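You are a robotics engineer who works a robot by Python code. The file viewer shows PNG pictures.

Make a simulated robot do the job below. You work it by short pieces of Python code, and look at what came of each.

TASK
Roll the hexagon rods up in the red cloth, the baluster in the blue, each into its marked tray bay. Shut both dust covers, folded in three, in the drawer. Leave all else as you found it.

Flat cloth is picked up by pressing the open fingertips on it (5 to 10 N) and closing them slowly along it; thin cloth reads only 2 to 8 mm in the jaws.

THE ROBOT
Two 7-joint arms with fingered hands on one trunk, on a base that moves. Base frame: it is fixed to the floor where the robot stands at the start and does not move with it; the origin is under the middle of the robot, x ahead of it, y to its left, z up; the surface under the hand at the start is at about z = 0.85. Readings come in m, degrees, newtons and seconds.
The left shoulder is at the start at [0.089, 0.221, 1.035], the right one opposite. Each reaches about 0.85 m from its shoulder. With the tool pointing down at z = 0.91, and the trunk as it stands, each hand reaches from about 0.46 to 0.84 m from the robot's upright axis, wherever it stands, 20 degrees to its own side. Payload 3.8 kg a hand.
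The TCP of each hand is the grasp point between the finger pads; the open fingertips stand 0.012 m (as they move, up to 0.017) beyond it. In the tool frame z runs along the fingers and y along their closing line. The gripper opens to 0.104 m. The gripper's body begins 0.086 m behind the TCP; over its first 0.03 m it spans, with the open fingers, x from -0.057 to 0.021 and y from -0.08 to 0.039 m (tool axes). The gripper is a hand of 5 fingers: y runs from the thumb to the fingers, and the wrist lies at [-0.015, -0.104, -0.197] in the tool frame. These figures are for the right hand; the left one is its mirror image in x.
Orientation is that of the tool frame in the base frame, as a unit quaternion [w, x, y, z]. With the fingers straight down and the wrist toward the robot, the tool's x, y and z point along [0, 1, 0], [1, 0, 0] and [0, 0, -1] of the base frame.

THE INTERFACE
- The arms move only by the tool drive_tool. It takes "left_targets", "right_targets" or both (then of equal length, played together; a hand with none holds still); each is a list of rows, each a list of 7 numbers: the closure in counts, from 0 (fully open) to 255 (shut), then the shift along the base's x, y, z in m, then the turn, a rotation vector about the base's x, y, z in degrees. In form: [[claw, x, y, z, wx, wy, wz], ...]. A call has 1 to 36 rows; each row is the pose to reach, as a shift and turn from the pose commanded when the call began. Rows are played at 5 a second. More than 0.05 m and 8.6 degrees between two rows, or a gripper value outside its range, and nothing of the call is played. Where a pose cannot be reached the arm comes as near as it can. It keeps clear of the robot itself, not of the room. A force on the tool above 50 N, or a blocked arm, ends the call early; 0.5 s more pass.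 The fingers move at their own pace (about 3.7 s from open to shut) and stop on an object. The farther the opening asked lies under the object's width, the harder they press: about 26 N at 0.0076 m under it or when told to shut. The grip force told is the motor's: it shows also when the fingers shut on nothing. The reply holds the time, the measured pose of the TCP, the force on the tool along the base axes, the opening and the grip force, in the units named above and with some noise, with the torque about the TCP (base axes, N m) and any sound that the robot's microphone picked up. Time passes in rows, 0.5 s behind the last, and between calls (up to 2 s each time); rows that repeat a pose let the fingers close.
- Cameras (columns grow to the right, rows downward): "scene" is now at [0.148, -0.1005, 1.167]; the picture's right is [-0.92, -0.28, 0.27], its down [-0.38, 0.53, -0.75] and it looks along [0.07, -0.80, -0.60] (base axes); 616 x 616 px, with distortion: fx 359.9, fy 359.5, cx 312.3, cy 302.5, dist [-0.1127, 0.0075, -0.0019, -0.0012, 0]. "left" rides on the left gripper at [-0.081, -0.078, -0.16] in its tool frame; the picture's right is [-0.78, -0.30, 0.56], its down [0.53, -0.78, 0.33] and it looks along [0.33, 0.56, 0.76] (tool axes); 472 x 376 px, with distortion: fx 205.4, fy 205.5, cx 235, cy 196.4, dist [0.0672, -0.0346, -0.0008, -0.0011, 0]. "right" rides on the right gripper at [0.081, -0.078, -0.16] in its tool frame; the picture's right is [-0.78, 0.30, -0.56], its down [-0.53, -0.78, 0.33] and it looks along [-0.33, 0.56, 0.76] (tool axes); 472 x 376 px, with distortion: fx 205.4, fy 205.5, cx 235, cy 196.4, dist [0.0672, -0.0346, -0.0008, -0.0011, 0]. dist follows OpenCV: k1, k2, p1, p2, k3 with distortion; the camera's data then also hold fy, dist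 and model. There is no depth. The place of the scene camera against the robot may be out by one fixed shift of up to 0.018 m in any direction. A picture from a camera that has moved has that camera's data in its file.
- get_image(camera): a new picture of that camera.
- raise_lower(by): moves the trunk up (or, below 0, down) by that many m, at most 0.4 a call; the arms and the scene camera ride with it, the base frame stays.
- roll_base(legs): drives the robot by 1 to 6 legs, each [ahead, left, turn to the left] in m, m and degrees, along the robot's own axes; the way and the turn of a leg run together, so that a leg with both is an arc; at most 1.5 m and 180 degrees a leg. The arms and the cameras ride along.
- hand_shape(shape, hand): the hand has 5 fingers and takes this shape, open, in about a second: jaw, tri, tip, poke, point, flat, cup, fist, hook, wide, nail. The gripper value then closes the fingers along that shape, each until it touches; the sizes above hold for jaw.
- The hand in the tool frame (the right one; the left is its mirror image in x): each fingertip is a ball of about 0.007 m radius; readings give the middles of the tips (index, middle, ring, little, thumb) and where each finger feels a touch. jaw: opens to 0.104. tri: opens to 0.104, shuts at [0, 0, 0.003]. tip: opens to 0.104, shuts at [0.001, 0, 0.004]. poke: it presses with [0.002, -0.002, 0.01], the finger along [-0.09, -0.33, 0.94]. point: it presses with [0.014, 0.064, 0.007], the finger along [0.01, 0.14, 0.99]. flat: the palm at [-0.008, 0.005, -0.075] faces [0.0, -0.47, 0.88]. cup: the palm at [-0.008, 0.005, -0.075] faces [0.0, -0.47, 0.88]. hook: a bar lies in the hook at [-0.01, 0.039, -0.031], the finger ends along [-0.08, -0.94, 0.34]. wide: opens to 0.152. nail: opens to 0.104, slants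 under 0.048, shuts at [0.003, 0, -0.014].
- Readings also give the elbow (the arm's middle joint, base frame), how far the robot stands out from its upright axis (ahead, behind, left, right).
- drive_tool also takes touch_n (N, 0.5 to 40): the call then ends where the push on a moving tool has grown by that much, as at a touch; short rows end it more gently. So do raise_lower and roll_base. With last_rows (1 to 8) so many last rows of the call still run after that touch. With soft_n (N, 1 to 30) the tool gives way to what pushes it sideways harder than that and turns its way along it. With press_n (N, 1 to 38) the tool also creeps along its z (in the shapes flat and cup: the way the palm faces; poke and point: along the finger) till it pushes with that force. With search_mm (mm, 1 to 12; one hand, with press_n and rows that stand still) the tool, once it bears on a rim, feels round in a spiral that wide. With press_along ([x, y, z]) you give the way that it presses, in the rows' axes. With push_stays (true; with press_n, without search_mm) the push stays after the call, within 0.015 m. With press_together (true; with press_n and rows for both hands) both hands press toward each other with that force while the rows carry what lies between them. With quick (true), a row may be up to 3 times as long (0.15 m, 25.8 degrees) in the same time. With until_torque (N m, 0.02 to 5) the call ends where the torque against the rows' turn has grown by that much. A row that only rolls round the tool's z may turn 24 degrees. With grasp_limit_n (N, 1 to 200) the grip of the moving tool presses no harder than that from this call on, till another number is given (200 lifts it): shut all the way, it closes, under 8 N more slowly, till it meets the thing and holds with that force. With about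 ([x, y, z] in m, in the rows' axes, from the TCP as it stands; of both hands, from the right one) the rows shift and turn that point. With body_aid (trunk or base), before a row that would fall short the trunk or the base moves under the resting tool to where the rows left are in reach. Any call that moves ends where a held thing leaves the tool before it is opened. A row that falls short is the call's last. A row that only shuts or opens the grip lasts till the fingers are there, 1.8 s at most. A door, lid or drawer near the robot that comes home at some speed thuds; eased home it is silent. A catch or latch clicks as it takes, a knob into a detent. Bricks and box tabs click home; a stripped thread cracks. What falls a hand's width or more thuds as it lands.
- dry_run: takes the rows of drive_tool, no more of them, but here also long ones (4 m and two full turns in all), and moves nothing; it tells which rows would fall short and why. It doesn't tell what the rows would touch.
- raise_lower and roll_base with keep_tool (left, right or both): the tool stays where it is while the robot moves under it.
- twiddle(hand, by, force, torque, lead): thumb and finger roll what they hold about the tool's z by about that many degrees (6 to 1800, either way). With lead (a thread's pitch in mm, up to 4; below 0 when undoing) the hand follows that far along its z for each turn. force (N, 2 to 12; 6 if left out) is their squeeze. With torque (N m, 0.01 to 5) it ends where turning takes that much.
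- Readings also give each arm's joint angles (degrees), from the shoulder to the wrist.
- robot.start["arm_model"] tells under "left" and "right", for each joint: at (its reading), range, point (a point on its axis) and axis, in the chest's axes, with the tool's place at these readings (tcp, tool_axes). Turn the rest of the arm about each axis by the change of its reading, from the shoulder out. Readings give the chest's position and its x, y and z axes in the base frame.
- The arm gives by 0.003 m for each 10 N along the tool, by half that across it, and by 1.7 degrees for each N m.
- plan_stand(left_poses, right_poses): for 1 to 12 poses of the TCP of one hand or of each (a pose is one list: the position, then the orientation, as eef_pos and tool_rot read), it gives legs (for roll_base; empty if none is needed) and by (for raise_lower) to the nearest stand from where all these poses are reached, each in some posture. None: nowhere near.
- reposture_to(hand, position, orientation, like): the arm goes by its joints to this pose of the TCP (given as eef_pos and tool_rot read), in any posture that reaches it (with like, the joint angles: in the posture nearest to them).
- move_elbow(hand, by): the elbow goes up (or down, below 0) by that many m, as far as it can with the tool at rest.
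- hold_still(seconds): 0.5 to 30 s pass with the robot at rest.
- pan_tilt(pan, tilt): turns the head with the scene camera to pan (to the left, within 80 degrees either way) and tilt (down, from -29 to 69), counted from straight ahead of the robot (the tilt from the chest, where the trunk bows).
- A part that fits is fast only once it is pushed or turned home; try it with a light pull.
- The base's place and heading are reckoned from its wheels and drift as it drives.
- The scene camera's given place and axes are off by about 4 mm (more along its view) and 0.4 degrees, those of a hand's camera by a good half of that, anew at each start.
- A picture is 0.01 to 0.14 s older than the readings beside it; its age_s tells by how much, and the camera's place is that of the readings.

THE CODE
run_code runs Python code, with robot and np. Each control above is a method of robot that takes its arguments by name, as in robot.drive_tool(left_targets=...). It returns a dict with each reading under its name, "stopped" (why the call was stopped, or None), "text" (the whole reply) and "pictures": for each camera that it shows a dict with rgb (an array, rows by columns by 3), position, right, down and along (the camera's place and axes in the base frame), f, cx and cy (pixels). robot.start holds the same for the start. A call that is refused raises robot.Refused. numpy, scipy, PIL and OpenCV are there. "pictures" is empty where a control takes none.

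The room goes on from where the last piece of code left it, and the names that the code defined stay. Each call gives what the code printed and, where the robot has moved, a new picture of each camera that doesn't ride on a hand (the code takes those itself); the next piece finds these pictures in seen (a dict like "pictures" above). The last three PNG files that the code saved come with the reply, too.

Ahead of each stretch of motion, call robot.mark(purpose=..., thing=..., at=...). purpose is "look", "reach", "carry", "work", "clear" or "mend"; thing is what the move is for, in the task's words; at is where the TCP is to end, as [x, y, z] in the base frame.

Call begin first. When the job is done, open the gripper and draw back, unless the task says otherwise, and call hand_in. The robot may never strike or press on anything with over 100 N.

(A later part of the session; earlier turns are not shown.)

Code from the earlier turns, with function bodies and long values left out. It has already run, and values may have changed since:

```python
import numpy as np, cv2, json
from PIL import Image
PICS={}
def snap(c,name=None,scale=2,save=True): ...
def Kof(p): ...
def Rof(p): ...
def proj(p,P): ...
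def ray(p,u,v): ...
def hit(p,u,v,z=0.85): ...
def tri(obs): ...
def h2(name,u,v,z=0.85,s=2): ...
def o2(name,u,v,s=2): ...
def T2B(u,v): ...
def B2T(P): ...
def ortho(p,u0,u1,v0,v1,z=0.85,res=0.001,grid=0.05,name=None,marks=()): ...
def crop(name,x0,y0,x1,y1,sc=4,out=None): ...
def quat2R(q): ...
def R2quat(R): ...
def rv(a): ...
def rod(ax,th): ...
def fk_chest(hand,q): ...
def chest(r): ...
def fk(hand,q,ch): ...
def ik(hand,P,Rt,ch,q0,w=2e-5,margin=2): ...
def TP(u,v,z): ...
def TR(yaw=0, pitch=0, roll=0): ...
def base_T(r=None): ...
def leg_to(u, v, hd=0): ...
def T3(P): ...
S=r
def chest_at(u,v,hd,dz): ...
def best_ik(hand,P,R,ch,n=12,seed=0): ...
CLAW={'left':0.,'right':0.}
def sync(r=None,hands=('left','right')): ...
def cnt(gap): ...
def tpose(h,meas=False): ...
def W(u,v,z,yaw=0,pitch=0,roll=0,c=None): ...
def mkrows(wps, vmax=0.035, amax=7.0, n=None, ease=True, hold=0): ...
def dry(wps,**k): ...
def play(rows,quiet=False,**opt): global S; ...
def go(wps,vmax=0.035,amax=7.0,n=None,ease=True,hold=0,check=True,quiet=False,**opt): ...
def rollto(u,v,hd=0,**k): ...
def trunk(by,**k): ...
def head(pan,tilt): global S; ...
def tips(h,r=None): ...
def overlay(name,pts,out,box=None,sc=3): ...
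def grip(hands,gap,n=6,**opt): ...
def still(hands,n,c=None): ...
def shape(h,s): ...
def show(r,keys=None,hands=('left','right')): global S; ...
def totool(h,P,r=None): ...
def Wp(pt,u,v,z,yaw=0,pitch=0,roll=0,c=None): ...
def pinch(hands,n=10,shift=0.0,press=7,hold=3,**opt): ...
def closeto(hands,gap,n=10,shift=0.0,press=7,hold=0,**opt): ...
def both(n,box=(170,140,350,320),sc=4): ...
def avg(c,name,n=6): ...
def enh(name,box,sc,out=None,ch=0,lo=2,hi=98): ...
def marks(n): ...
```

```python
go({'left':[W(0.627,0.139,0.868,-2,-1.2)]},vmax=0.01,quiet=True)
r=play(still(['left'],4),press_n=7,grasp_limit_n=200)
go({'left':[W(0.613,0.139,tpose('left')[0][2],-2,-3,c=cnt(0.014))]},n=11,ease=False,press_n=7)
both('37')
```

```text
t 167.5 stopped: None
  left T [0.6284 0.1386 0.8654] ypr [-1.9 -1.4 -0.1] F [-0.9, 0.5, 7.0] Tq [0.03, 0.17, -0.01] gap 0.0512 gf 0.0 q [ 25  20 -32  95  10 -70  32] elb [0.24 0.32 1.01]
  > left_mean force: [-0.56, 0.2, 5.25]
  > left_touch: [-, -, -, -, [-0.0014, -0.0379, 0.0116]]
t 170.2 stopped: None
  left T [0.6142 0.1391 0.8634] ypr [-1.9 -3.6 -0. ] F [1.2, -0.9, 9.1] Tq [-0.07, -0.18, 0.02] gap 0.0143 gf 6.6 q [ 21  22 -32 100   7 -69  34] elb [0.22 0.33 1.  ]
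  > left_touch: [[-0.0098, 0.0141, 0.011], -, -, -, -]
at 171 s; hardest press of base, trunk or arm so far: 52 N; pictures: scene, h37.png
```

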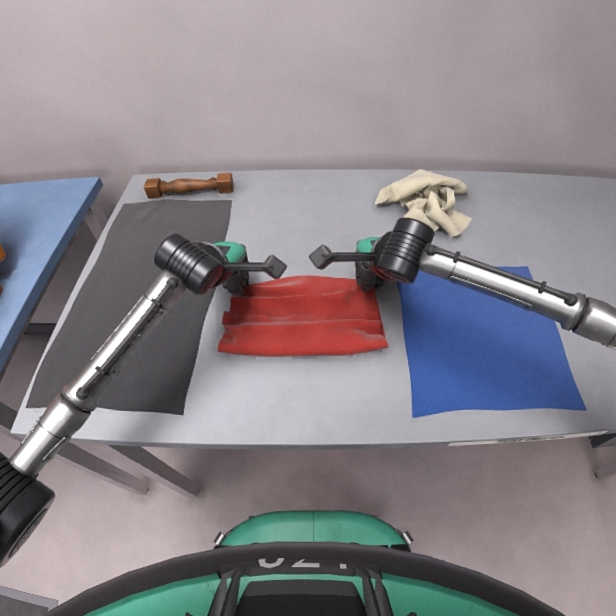

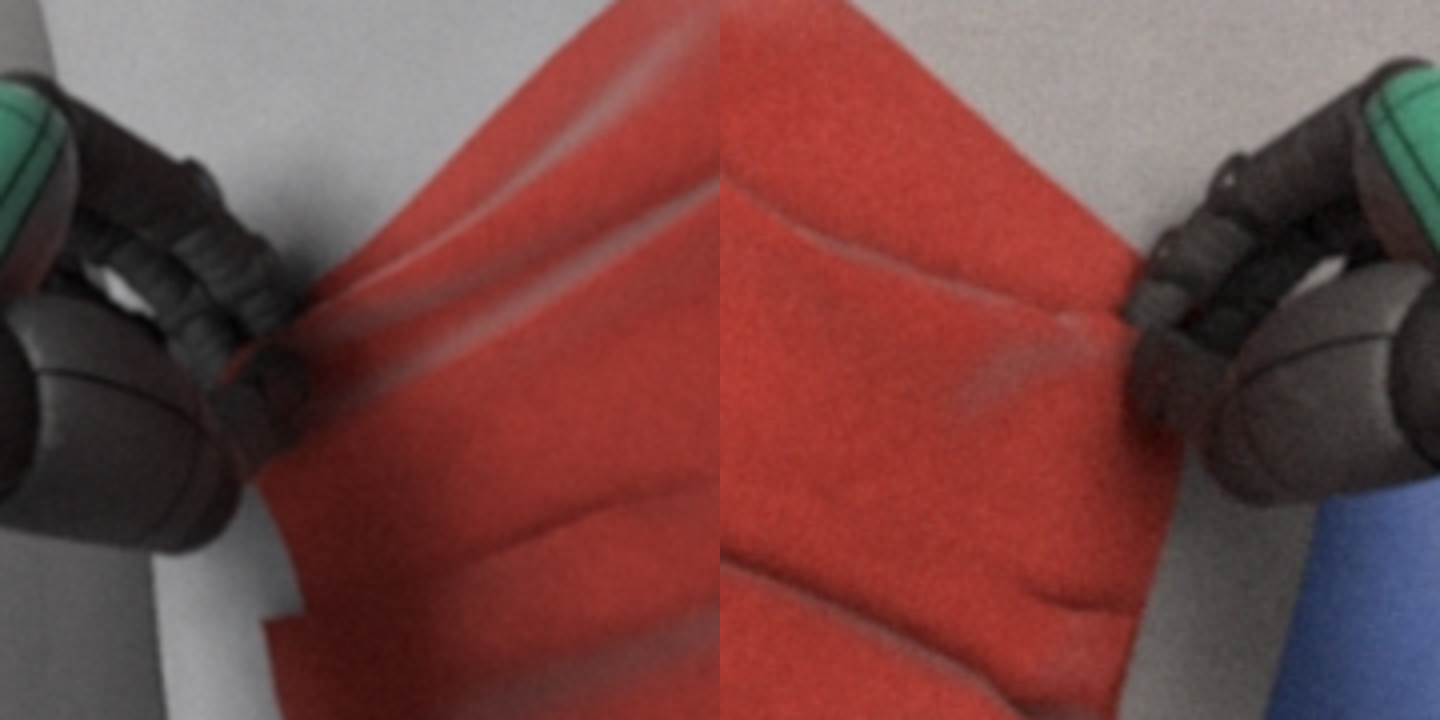

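```python
closeto(['left'],0.0,3,-0.001,5,hold=2,grasp_limit_n=16)
robot.mark(purpose='work',thing='wind the red cloth round the rods',at=TP(0.46,-0.087,0.885).tolist())
go({'left':[W(0.606,0.142,0.887,-2,-2),W(0.582,0.145,0.912,-2,-2),W(0.548,0.146,0.925,-2,-2)],
    'right':[W(0.613,-0.087,0.887,2,-1),W(0.588,-0.089,0.912,2,-2),W(0.554,-0.090,0.925,2,-2)]},vmax=0.008)
both('38',(120,60,400,320),2.6)
snap('scene','s38',save=False); crop('s38',180,230,440,410,4,'c1')
```

```text
t 172.0 stopped: None
  left T [0.6119 0.1394 0.8641] ypr [-1.8 -3.4 -0. ] F [-0.3, 0.6, 6.5] Tq [-0.06, -0.1, 0.0] gap 0.005 gf 15.7 q [ 21  22 -32 100   7 -69  34] elb [0.22 0.33 1.  ]
  > left_mean force: [0.01, 0.0, 5.94]
  > left_touch: [[-0.0103, 0.0109, 0.0116], -, -, -, -]
t 175.7 stopped: None
  left T [0.5471 0.1457 0.922 ] ypr [-1.9 -1.6 -0.1] F [-1.1, -1.9, 0.0] Tq [0.01, -0.07, 0.0] gap 0.0036 gf 16.5 q [ 15  27 -29 120  10 -83  36] elb [0.19 0.36 1.  ]
  right T [ 0.5535 -0.0898  0.9246] ypr [ 1.9 -2.   0. ] F [0.2, 2.3, 0.2] Tq [-0.04, -0.01, -0.01] gap 0.0073 gf 15.9 q [ 54  47 -72 118  26 -75  69] elb [ 0.29 -0.4   1.13]
at 176 s; hardest press of base, trunk or arm so far: 52 N; pictures: scene, h38.png, c1.png
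```

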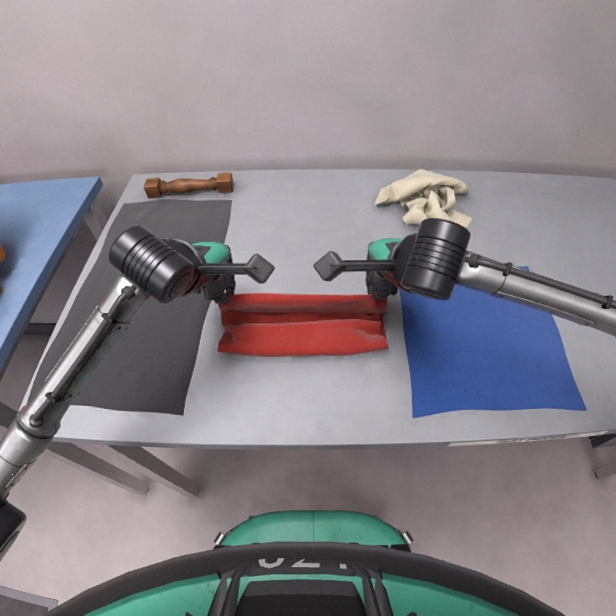

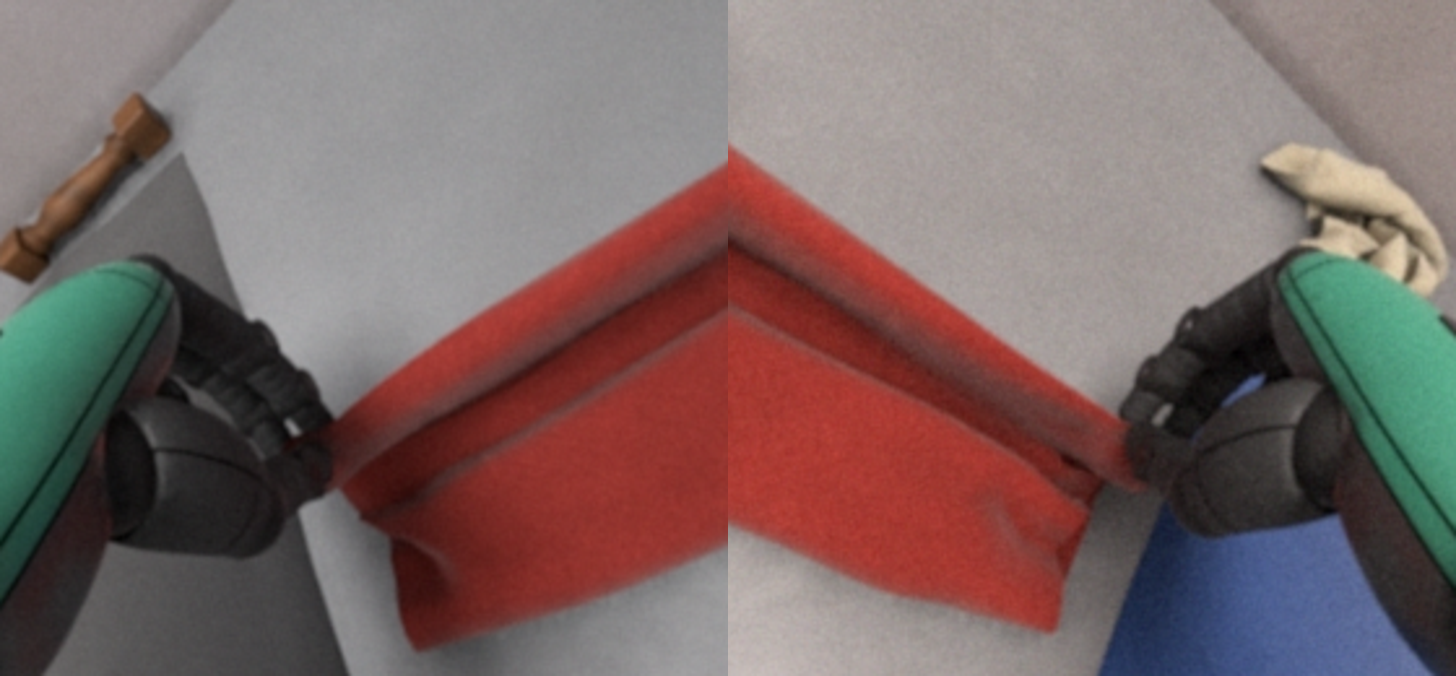

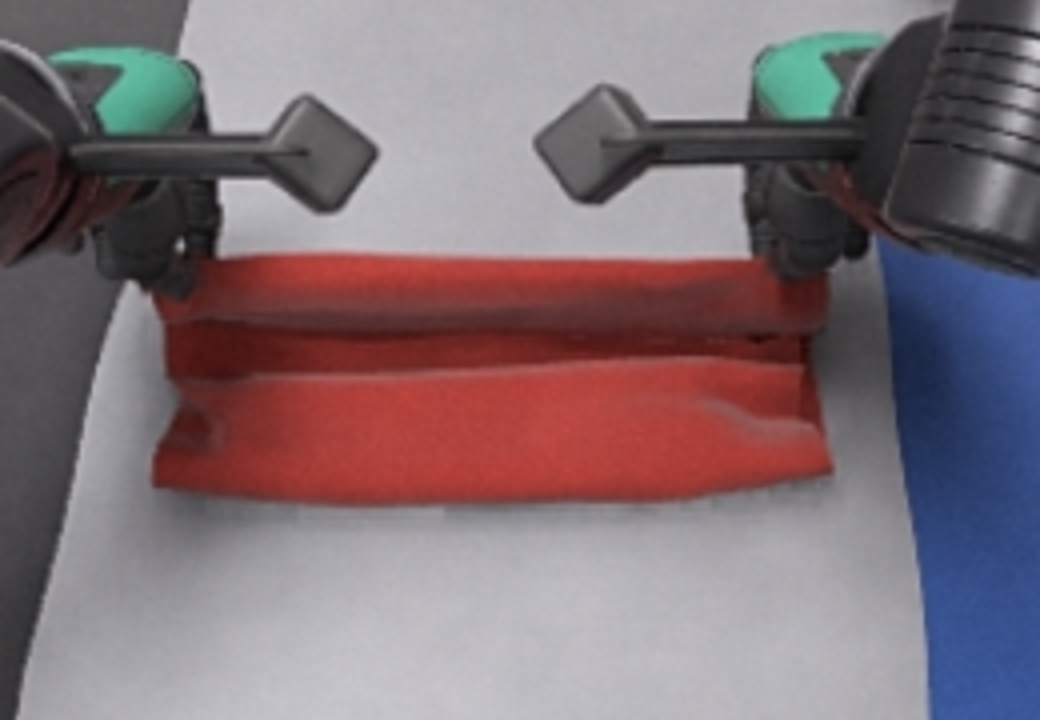

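```python
go({'left':[W(0.532,0.145,0.942,-2,-3),W(0.512,0.145,0.950,-2,-5)],
    'right':[W(0.538,-0.089,0.942,2,-3),W(0.518,-0.089,0.950,2,-5)]},vmax=0.007,hold=2)
both('39',(120,60,400,340),2.6)
snap('scene','s39',save=False); crop('s39',180,230,440,410,4,'c1')
```

```text
t 177.9 stopped: None
  left T [0.5116 0.1451 0.9471] ypr [-2.  -4.4 -0.1] F [-0.7, -1.1, -0.2] Tq [0.01, -0.06, 0.01] gap 0.0036 gf 15.9 q [ 10  30 -28 130   7 -86  38] elb [0.17 0.37 1.  ]
  right T [ 0.5168 -0.0889  0.9496] ypr [ 1.9 -4.7 -0. ] F [0.3, 1.3, -0.6] Tq [-0.03, -0.02, -0.02] gap 0.0073 gf 15.9 q [ 52  50 -72 128  22 -80  73] elb [ 0.28 -0.41  1.13]
  > left_mean force: [-0.62, -0.79, -0.17]
  > right_mean force: [0.01, 1.13, -0.4]
at 178 s; hardest press of base, trunk or arm so far: 52 N; pictures: scene, h39.png, c1.png
```

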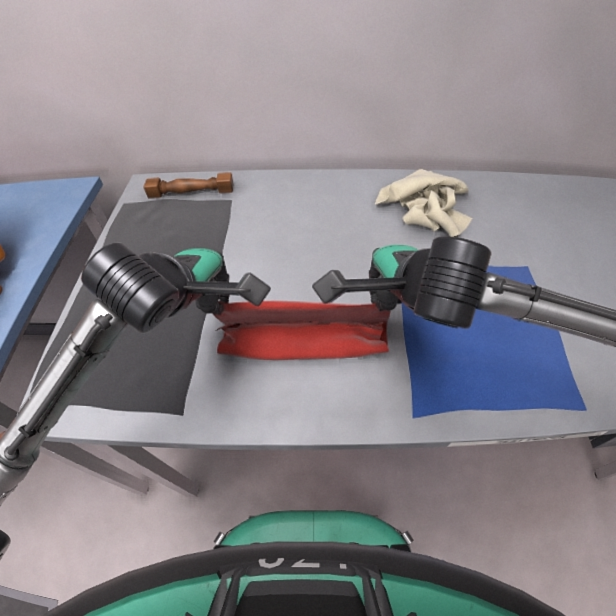

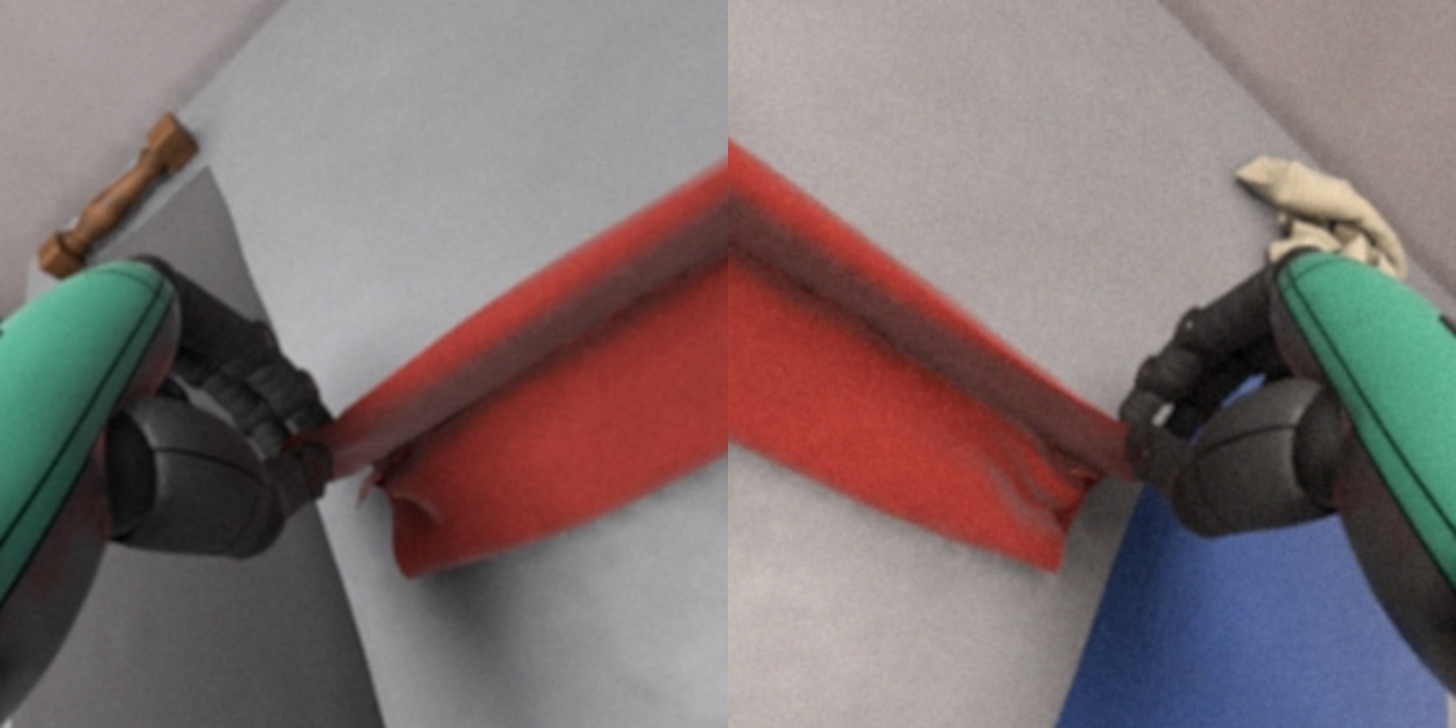

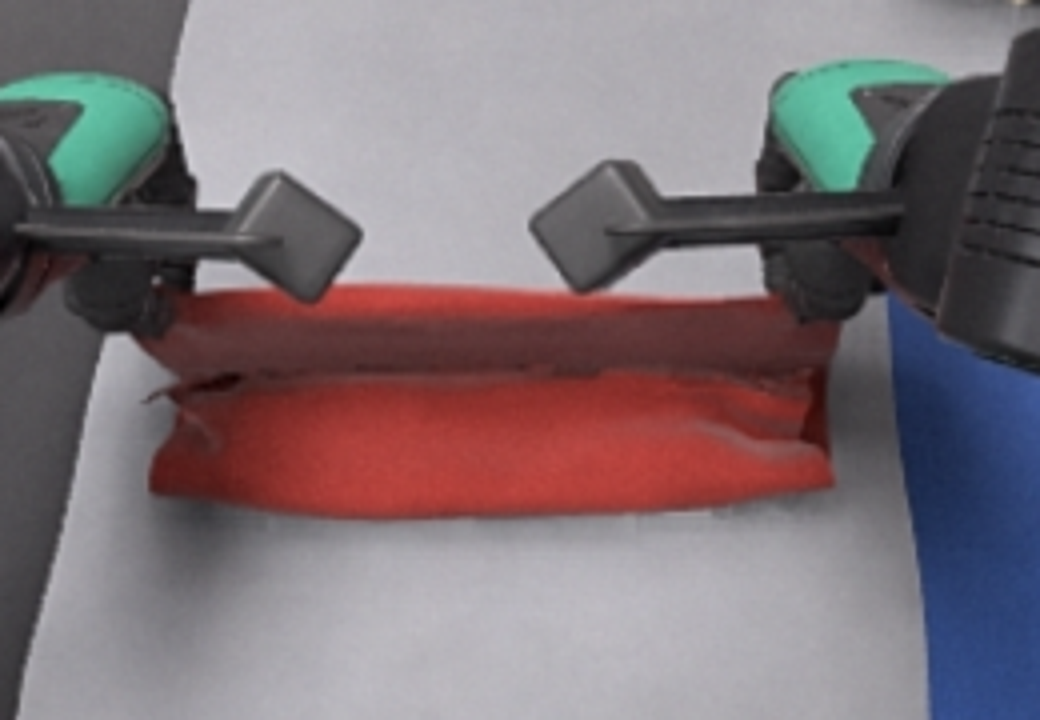

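```python
wp={'left':[W(0.485,0.145,0.936,-2,-9),W(0.463,0.145,0.910,-2,-14),W(0.452,0.144,0.884,-2,-18)],
    'right':[W(0.491,-0.089,0.937,2,-9),W(0.469,-0.089,0.911,2,-14),W(0.458,-0.088,0.885,2,-18)]}
go(wp,vmax=0.008,amax=3,hold=2)
both('40',(120,60,400,340),2.6)
snap('scene','s40',save=False); crop('s40',180,250,440,430,4,'c1')
```

```text
t 181.4 stopped: None
  left T [0.4516 0.144  0.8813] ypr [ -1.9 -17.5   0.1] F [-0.8, -0.2, 0.6] Tq [0.01, -0.03, 0.01] gap 0.0036 gf 15.5 q [-14  38 -33 135 -22 -61  54] elb [0.06 0.4  1.02]
  right T [ 0.4572 -0.0878  0.8849] ypr [  2.  -17.6  -0.2] F [0.3, 0.9, 0.4] Tq [-0.09, 0.05, -0.08] gap 0.0073 gf 16.1 q [ 38  54 -85 133 -15 -78  89] elb [ 0.23 -0.42  1.1 ]
  > left_mean force: [-0.75, -0.17, 0.6]
  > right_mean force: [0.26, 0.94, 0.5]
at 181 s; hardest press of base, trunk or arm so far: 52 N; pictures: scene, h40.png, c1.png
```

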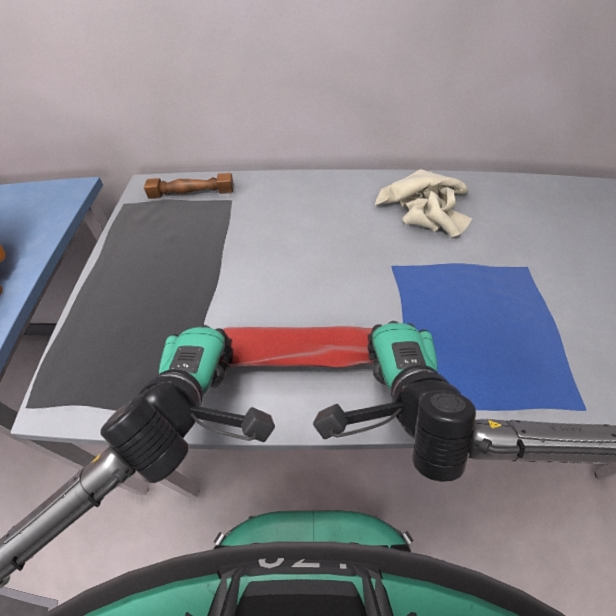

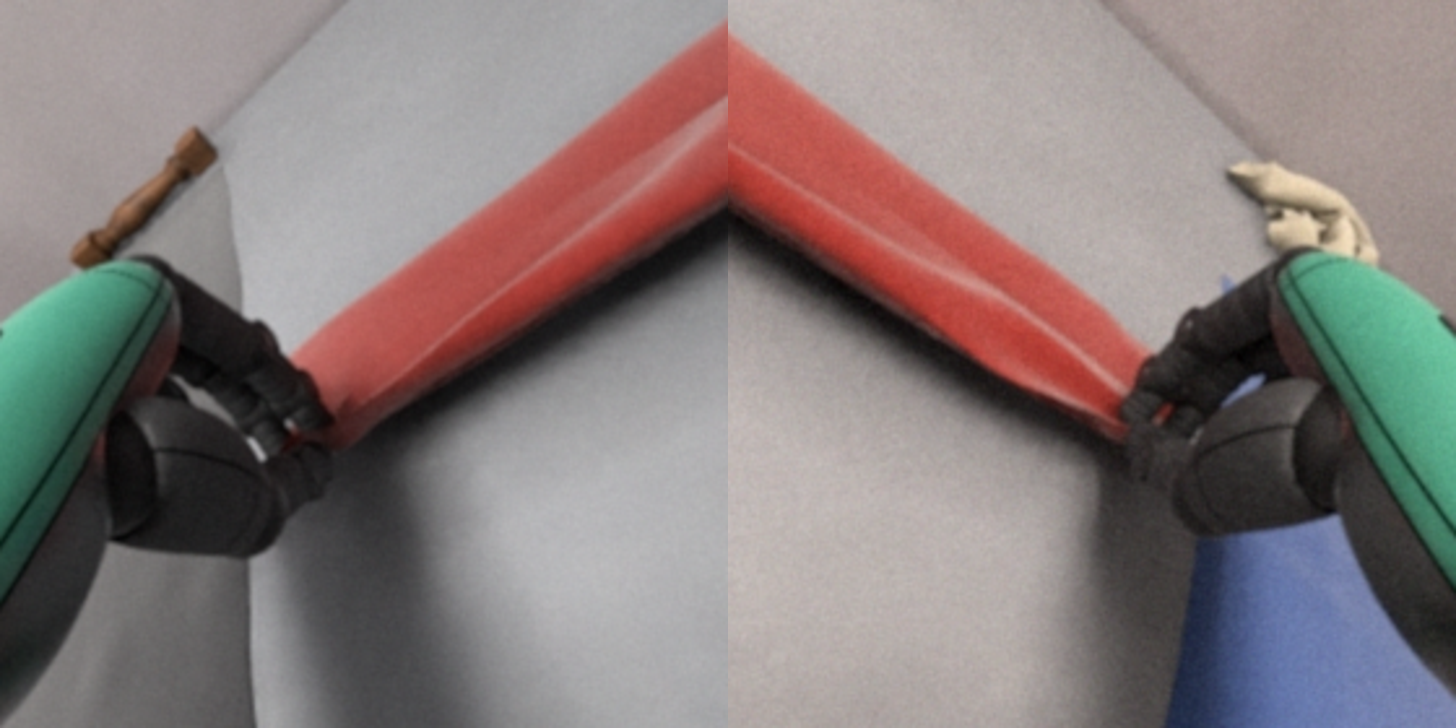

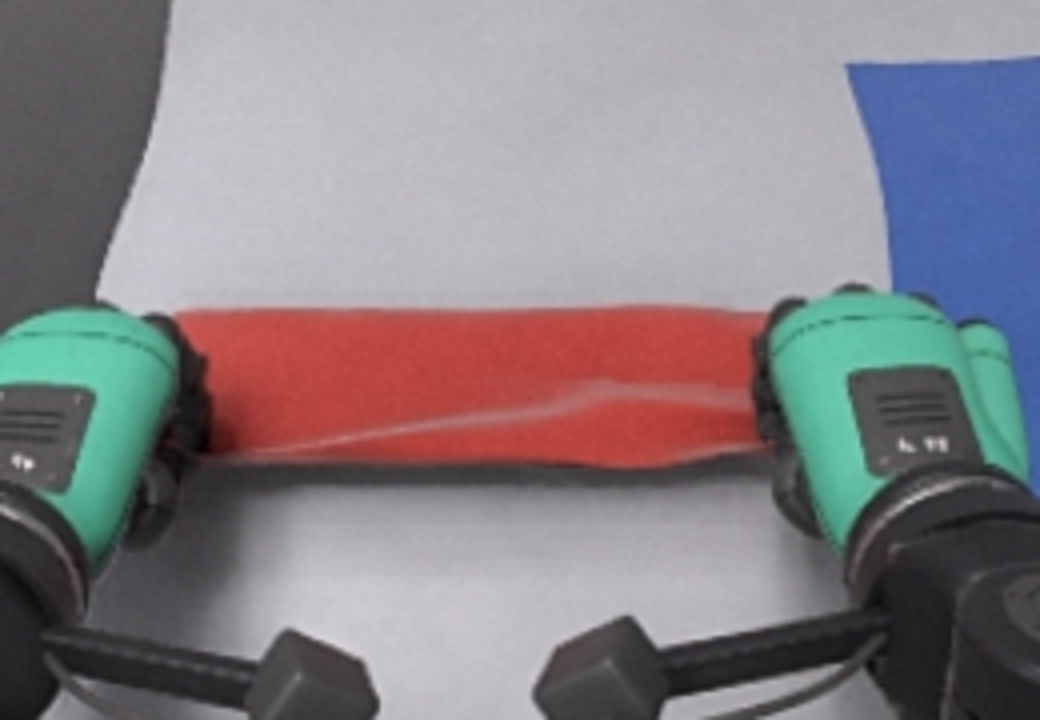

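```python
go({'left':[W(0.447,0.143,0.871,-2,-18)],'right':[W(0.453,-0.087,0.872,2,-18)]},vmax=0.007,quiet=True)
robot.mark(purpose='clear',thing='red cloth',at=TP(0.46,-0.087,0.92).tolist())
go({'left':[W(0.445,0.143,0.878,-2,-12,c=cnt(0.03))],'right':[W(0.451,-0.087,0.879,2,-12,c=cnt(0.03))]},n=4,ease=False,hold=1,quiet=True)
go({'left':[W(0.447,0.146,0.915,-3,-8,c=cnt(0.03))],'right':[W(0.453,-0.090,0.915,3,-8,c=cnt(0.03))]},vmax=0.015)
both('41',(120,60,400,340),2.6)
snap('scene','s41',save=False); crop('s41',180,250,440,430,4,'c1'); ortho(PICS['s41'],0.35,0.65,-0.2,0.3,z=0.87,res=0.0005,name='o1')
```

```text
t 185.1 stopped: None
  left T [0.4464 0.1464 0.9117] ypr [-2.8 -7.8  0. ] F [-0.8, -0.3, 0.1] Tq [0.04, -0.08, 0.04] gap 0.0286 gf 0.1 q [ -6  38 -30 139  -4 -76  45] elb [0.1  0.4  1.02]
  right T [ 0.4516 -0.0897  0.9146] ypr [ 3. -8.  0.] F [-0.3, 0.4, 0.1] Tq [-0.06, -0.03, -0.05] gap 0.0297 gf 0.1 q [ 43  55 -78 137   5 -80  81] elb [ 0.24 -0.43  1.12]
at 185 s; hardest press of base, trunk or arm so far: 52 N; pictures: scene, h41.png, c1.png, o1.png
```

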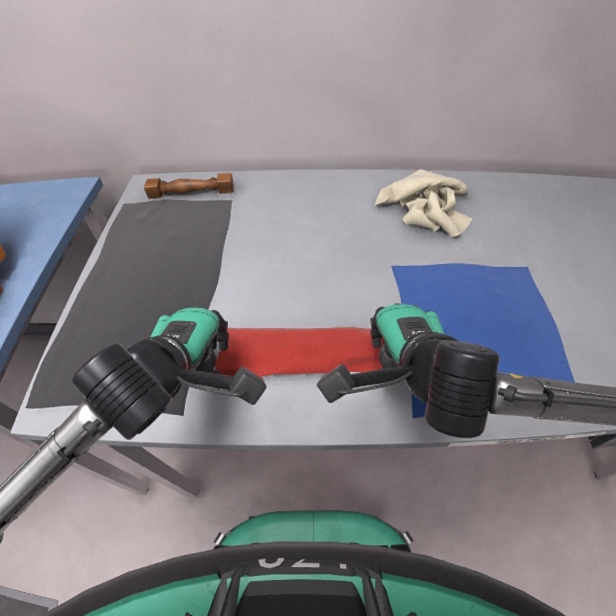

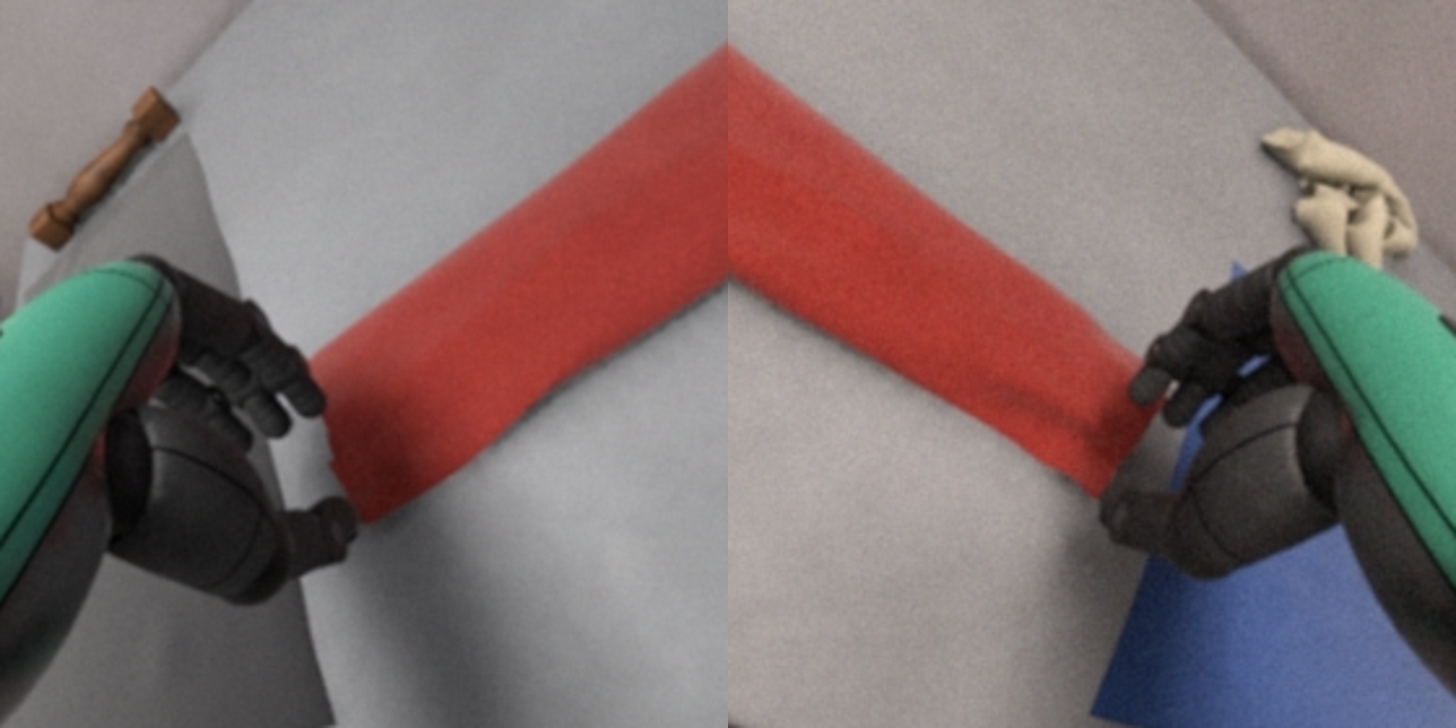

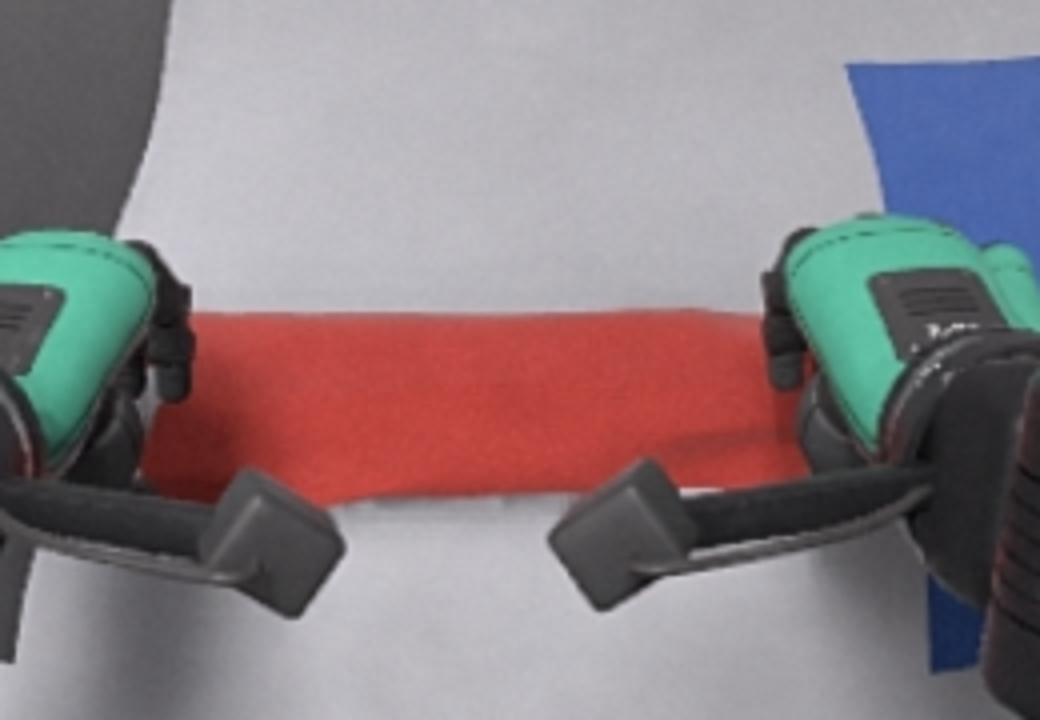

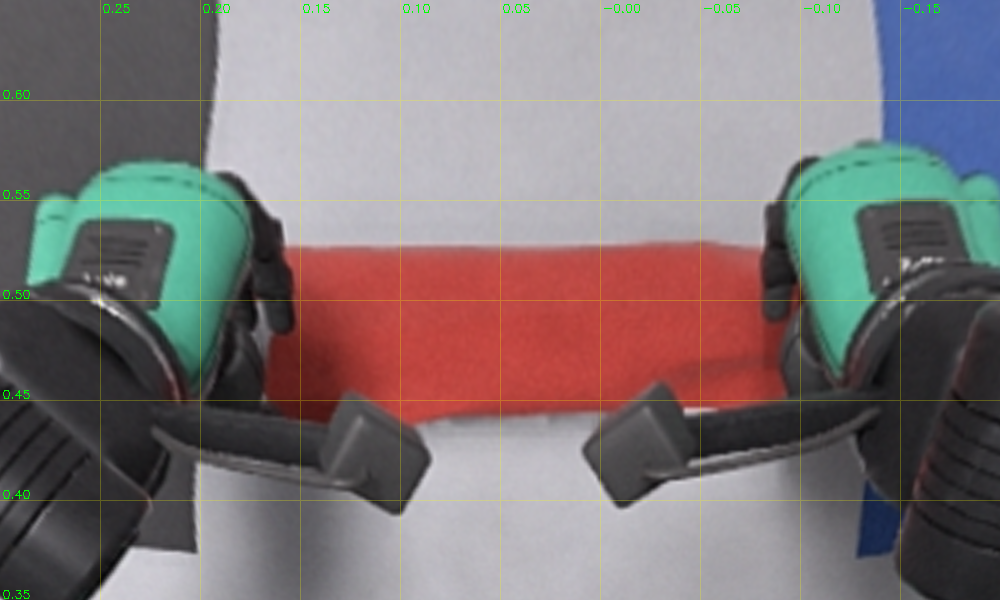

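```python
avg('scene','s42',8); avg('left','l42',8); avg('right','r42',8)
def enh2(name,box,sc,out,sig=1.0,big=5,gain=14):
    p=PICS[name]; x0,y0,x1,y1=box; g=p['rgb'][y0:y1,x0:x1].astype(np.float32)@np.array([.5,.3,.2],np.float32)
    d=cv2.GaussianBlur(g,(0,0),sig*0.7)-cv2.GaussianBlur(g,(0,0),big)
    im=np.clip(128+gain*d,0,255).astype(np.uint8)
    Image.fromarray(cv2.resize(im,None,fx=sc,fy=sc,interpolation=cv2.INTER_CUBIC)).save(out+'.png')
enh2('s42',(205,310,405,390),6,'c1'); enh2('l42',(220,20,472,280),4,'c2'); enh2('r42',(0,0,270,270),4,'c3')
```

```text
at 185 s; hardest press of base, trunk or arm so far: 52 N; pictures: c1.png, c2.png, c3.png
```

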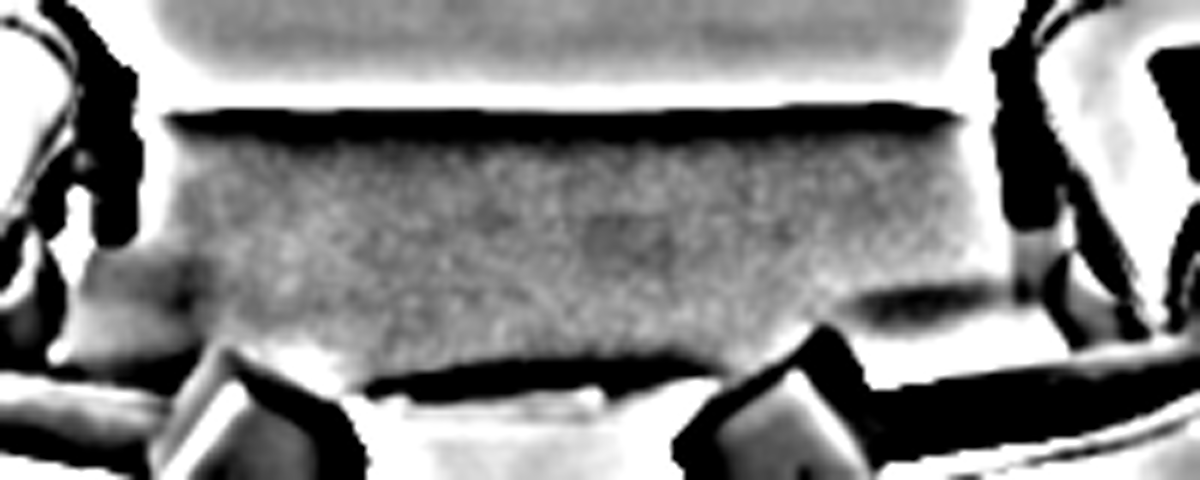

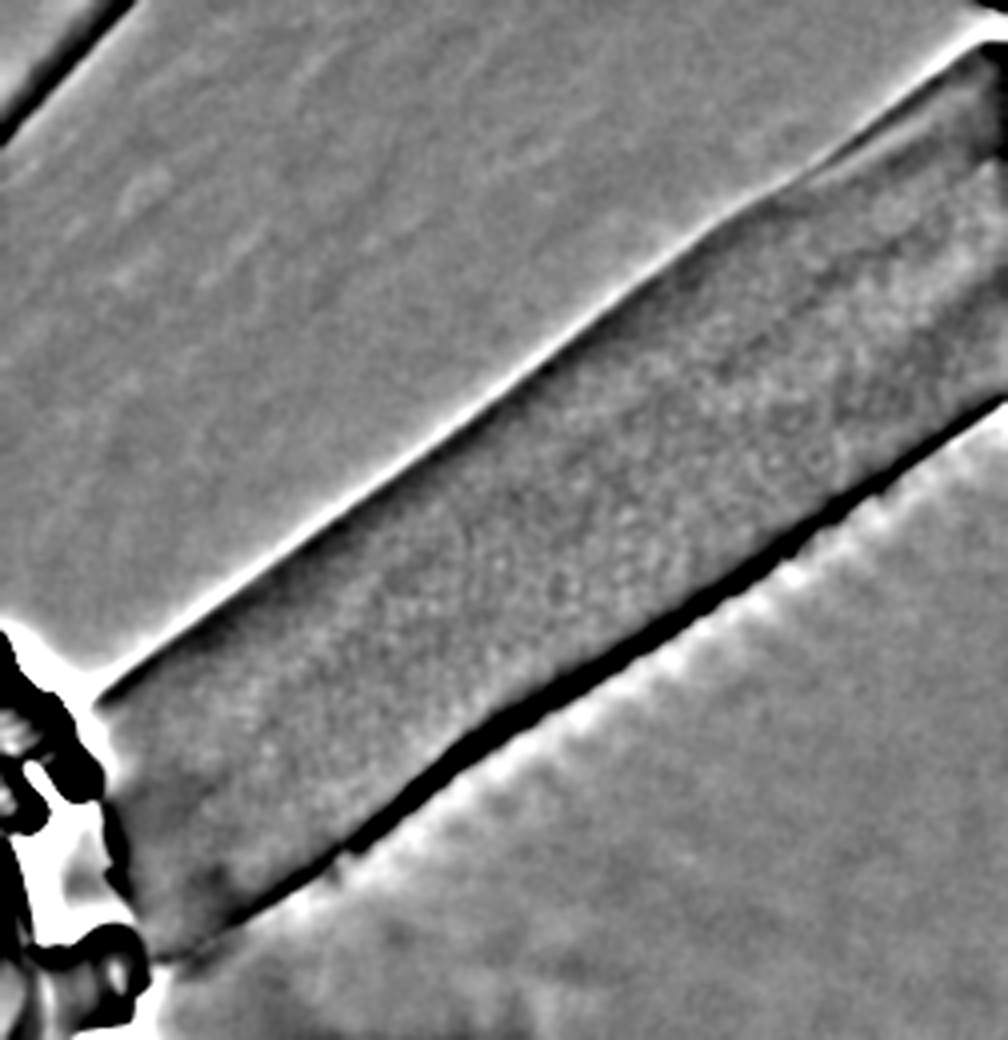

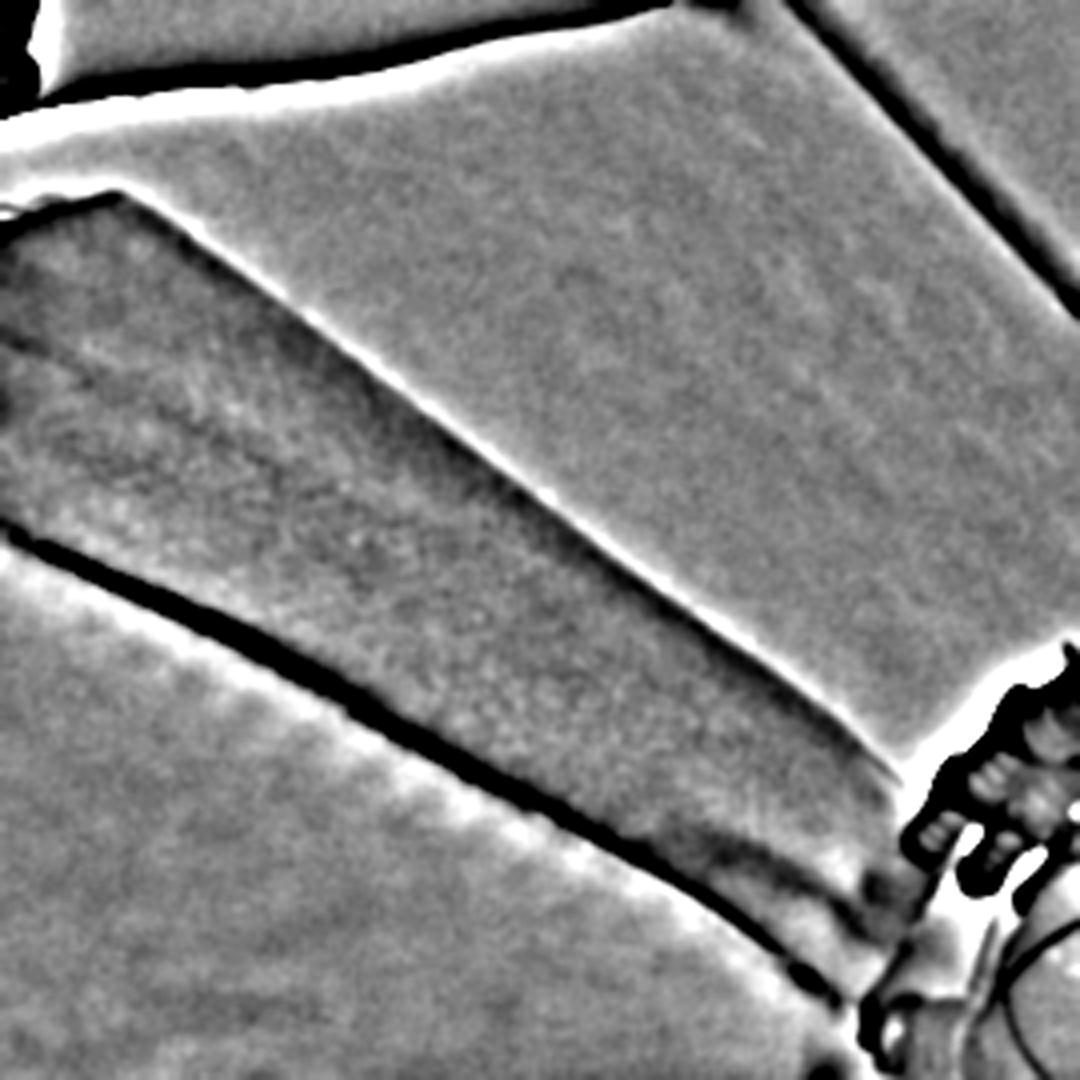

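```python
robot.mark(purpose='work',thing='smooth the red cloth round the rods',at=TP(0.405,-0.043,0.868).tolist())
c=cnt(0.004)
wp={'left':[W(0.485,0.125,0.918,-14,-8,c=cnt(0.012)),W(0.497,0.117,0.907,-19,-8,c=c)],
    'right':[W(0.491,-0.055,0.918,14,-8,c=cnt(0.012)),W(0.503,-0.043,0.907,19,-8,c=c)]}
go(wp,vmax=0.014,amax=5,quiet=True)
r=go({'left':[W(0.497,0.117,0.886,-19,-8)],'right':[W(0.503,-0.043,0.886,19,-8)]},n=7,ease=False,touch_n=1.5)
both('43',(120,60,400,320),2.6)
```

```text
t 188.8 stopped: None
  left T [0.4969 0.1173 0.8833] ypr [-19.2  -7.6   0.1] F [-0.9, 0.3, 0.5] Tq [0.0, -0.05, 0.02] gap 0.005 gf 0.2 q [  5  37 -34 126  11 -63  30] elb [0.14 0.4  1.02]
  right T [ 0.5024 -0.0434  0.8859] ypr [18.9 -7.6  0.1] F [-0.1, 0.1, 0.3] Tq [-0.01, 0.01, 0.0] gap 0.0042 gf 0.1 q [ 48  48 -80 123  12 -62  66] elb [ 0.27 -0.4   1.11]
at 189 s; hardest press of base, trunk or arm so far: 52 N; pictures: scene, h43.png
```

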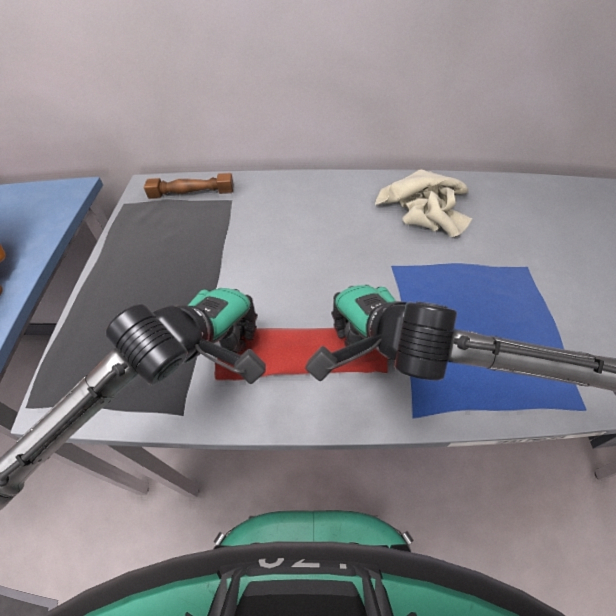

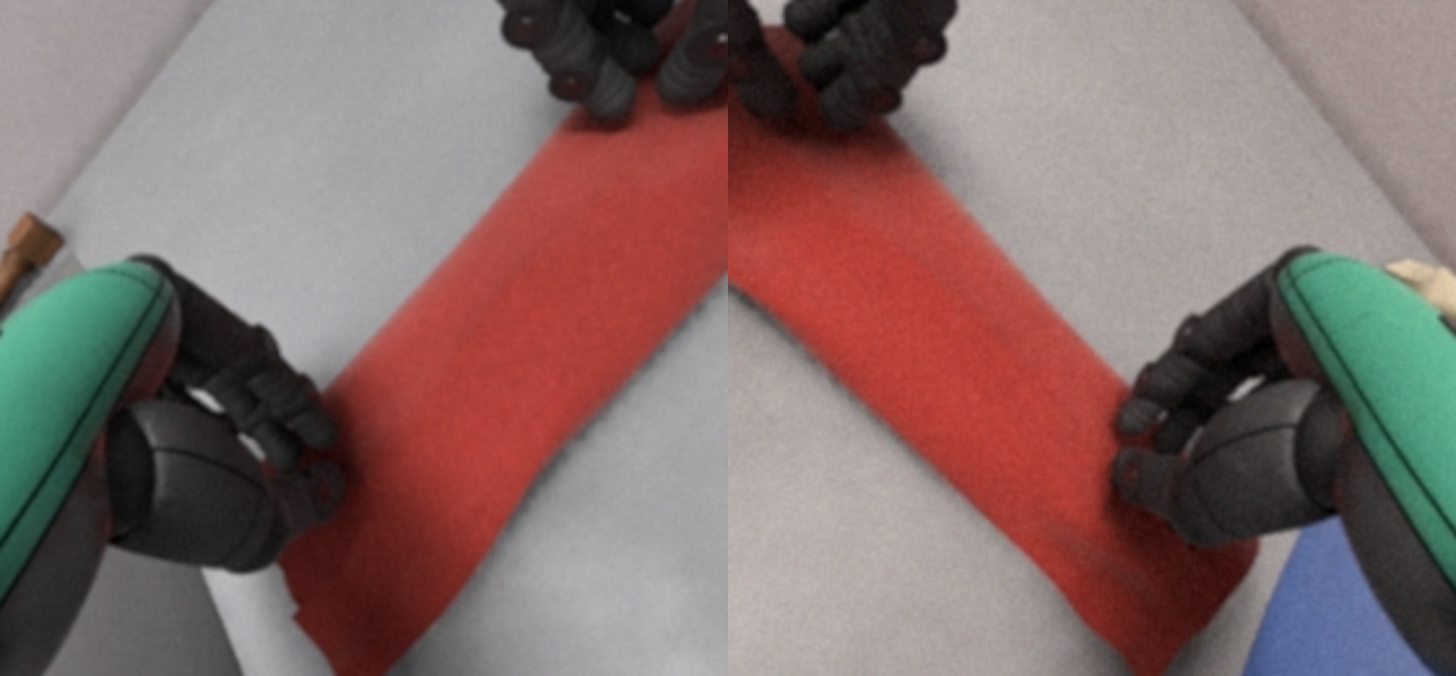

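```python
wp={'left':[W(0.47,0.117,0.886,-19,-8),W(0.45,0.117,0.882,-19,-8),W(0.432,0.117,0.872,-19,-8),W(0.405,0.117,0.870,-19,-6),W(0.395,0.117,0.875,-19,-5)],
    'right':[W(0.476,-0.043,0.8855,19,-8),W(0.456,-0.043,0.881,19,-8),W(0.438,-0.043,0.870,19,-8),W(0.411,-0.043,0.868,19,-6),W(0.401,-0.043,0.874,19,-5)]}
go(wp,vmax=0.008)
both('44',(120,60,400,320),2.6)
snap('scene','s44',save=False); crop('s44',180,270,440,450,4,'c1')
```

```text
t 192.4 stopped: None
  left T [0.3945 0.1175 0.872 ] ypr [-19.   -4.8   0.2] F [-0.6, 0.3, 0.1] Tq [-0.02, -0.07, 0.01] gap 0.005 gf 0.0 q [-12  44 -34 140   0 -65  38] elb [0.08 0.42 1.04]
  right T [ 0.4002 -0.043   0.874 ] ypr [18.9 -5.2 -0.1] F [0.0, 0.1, -0.1] Tq [-0.02, 0.0, -0.01] gap 0.0042 gf 0.1 q [ 41  52 -86 136   1 -72  73] elb [ 0.24 -0.42  1.1 ]
at 192 s; hardest press of base, trunk or arm so far: 52 N; pictures: scene, h44.png, c1.png
```

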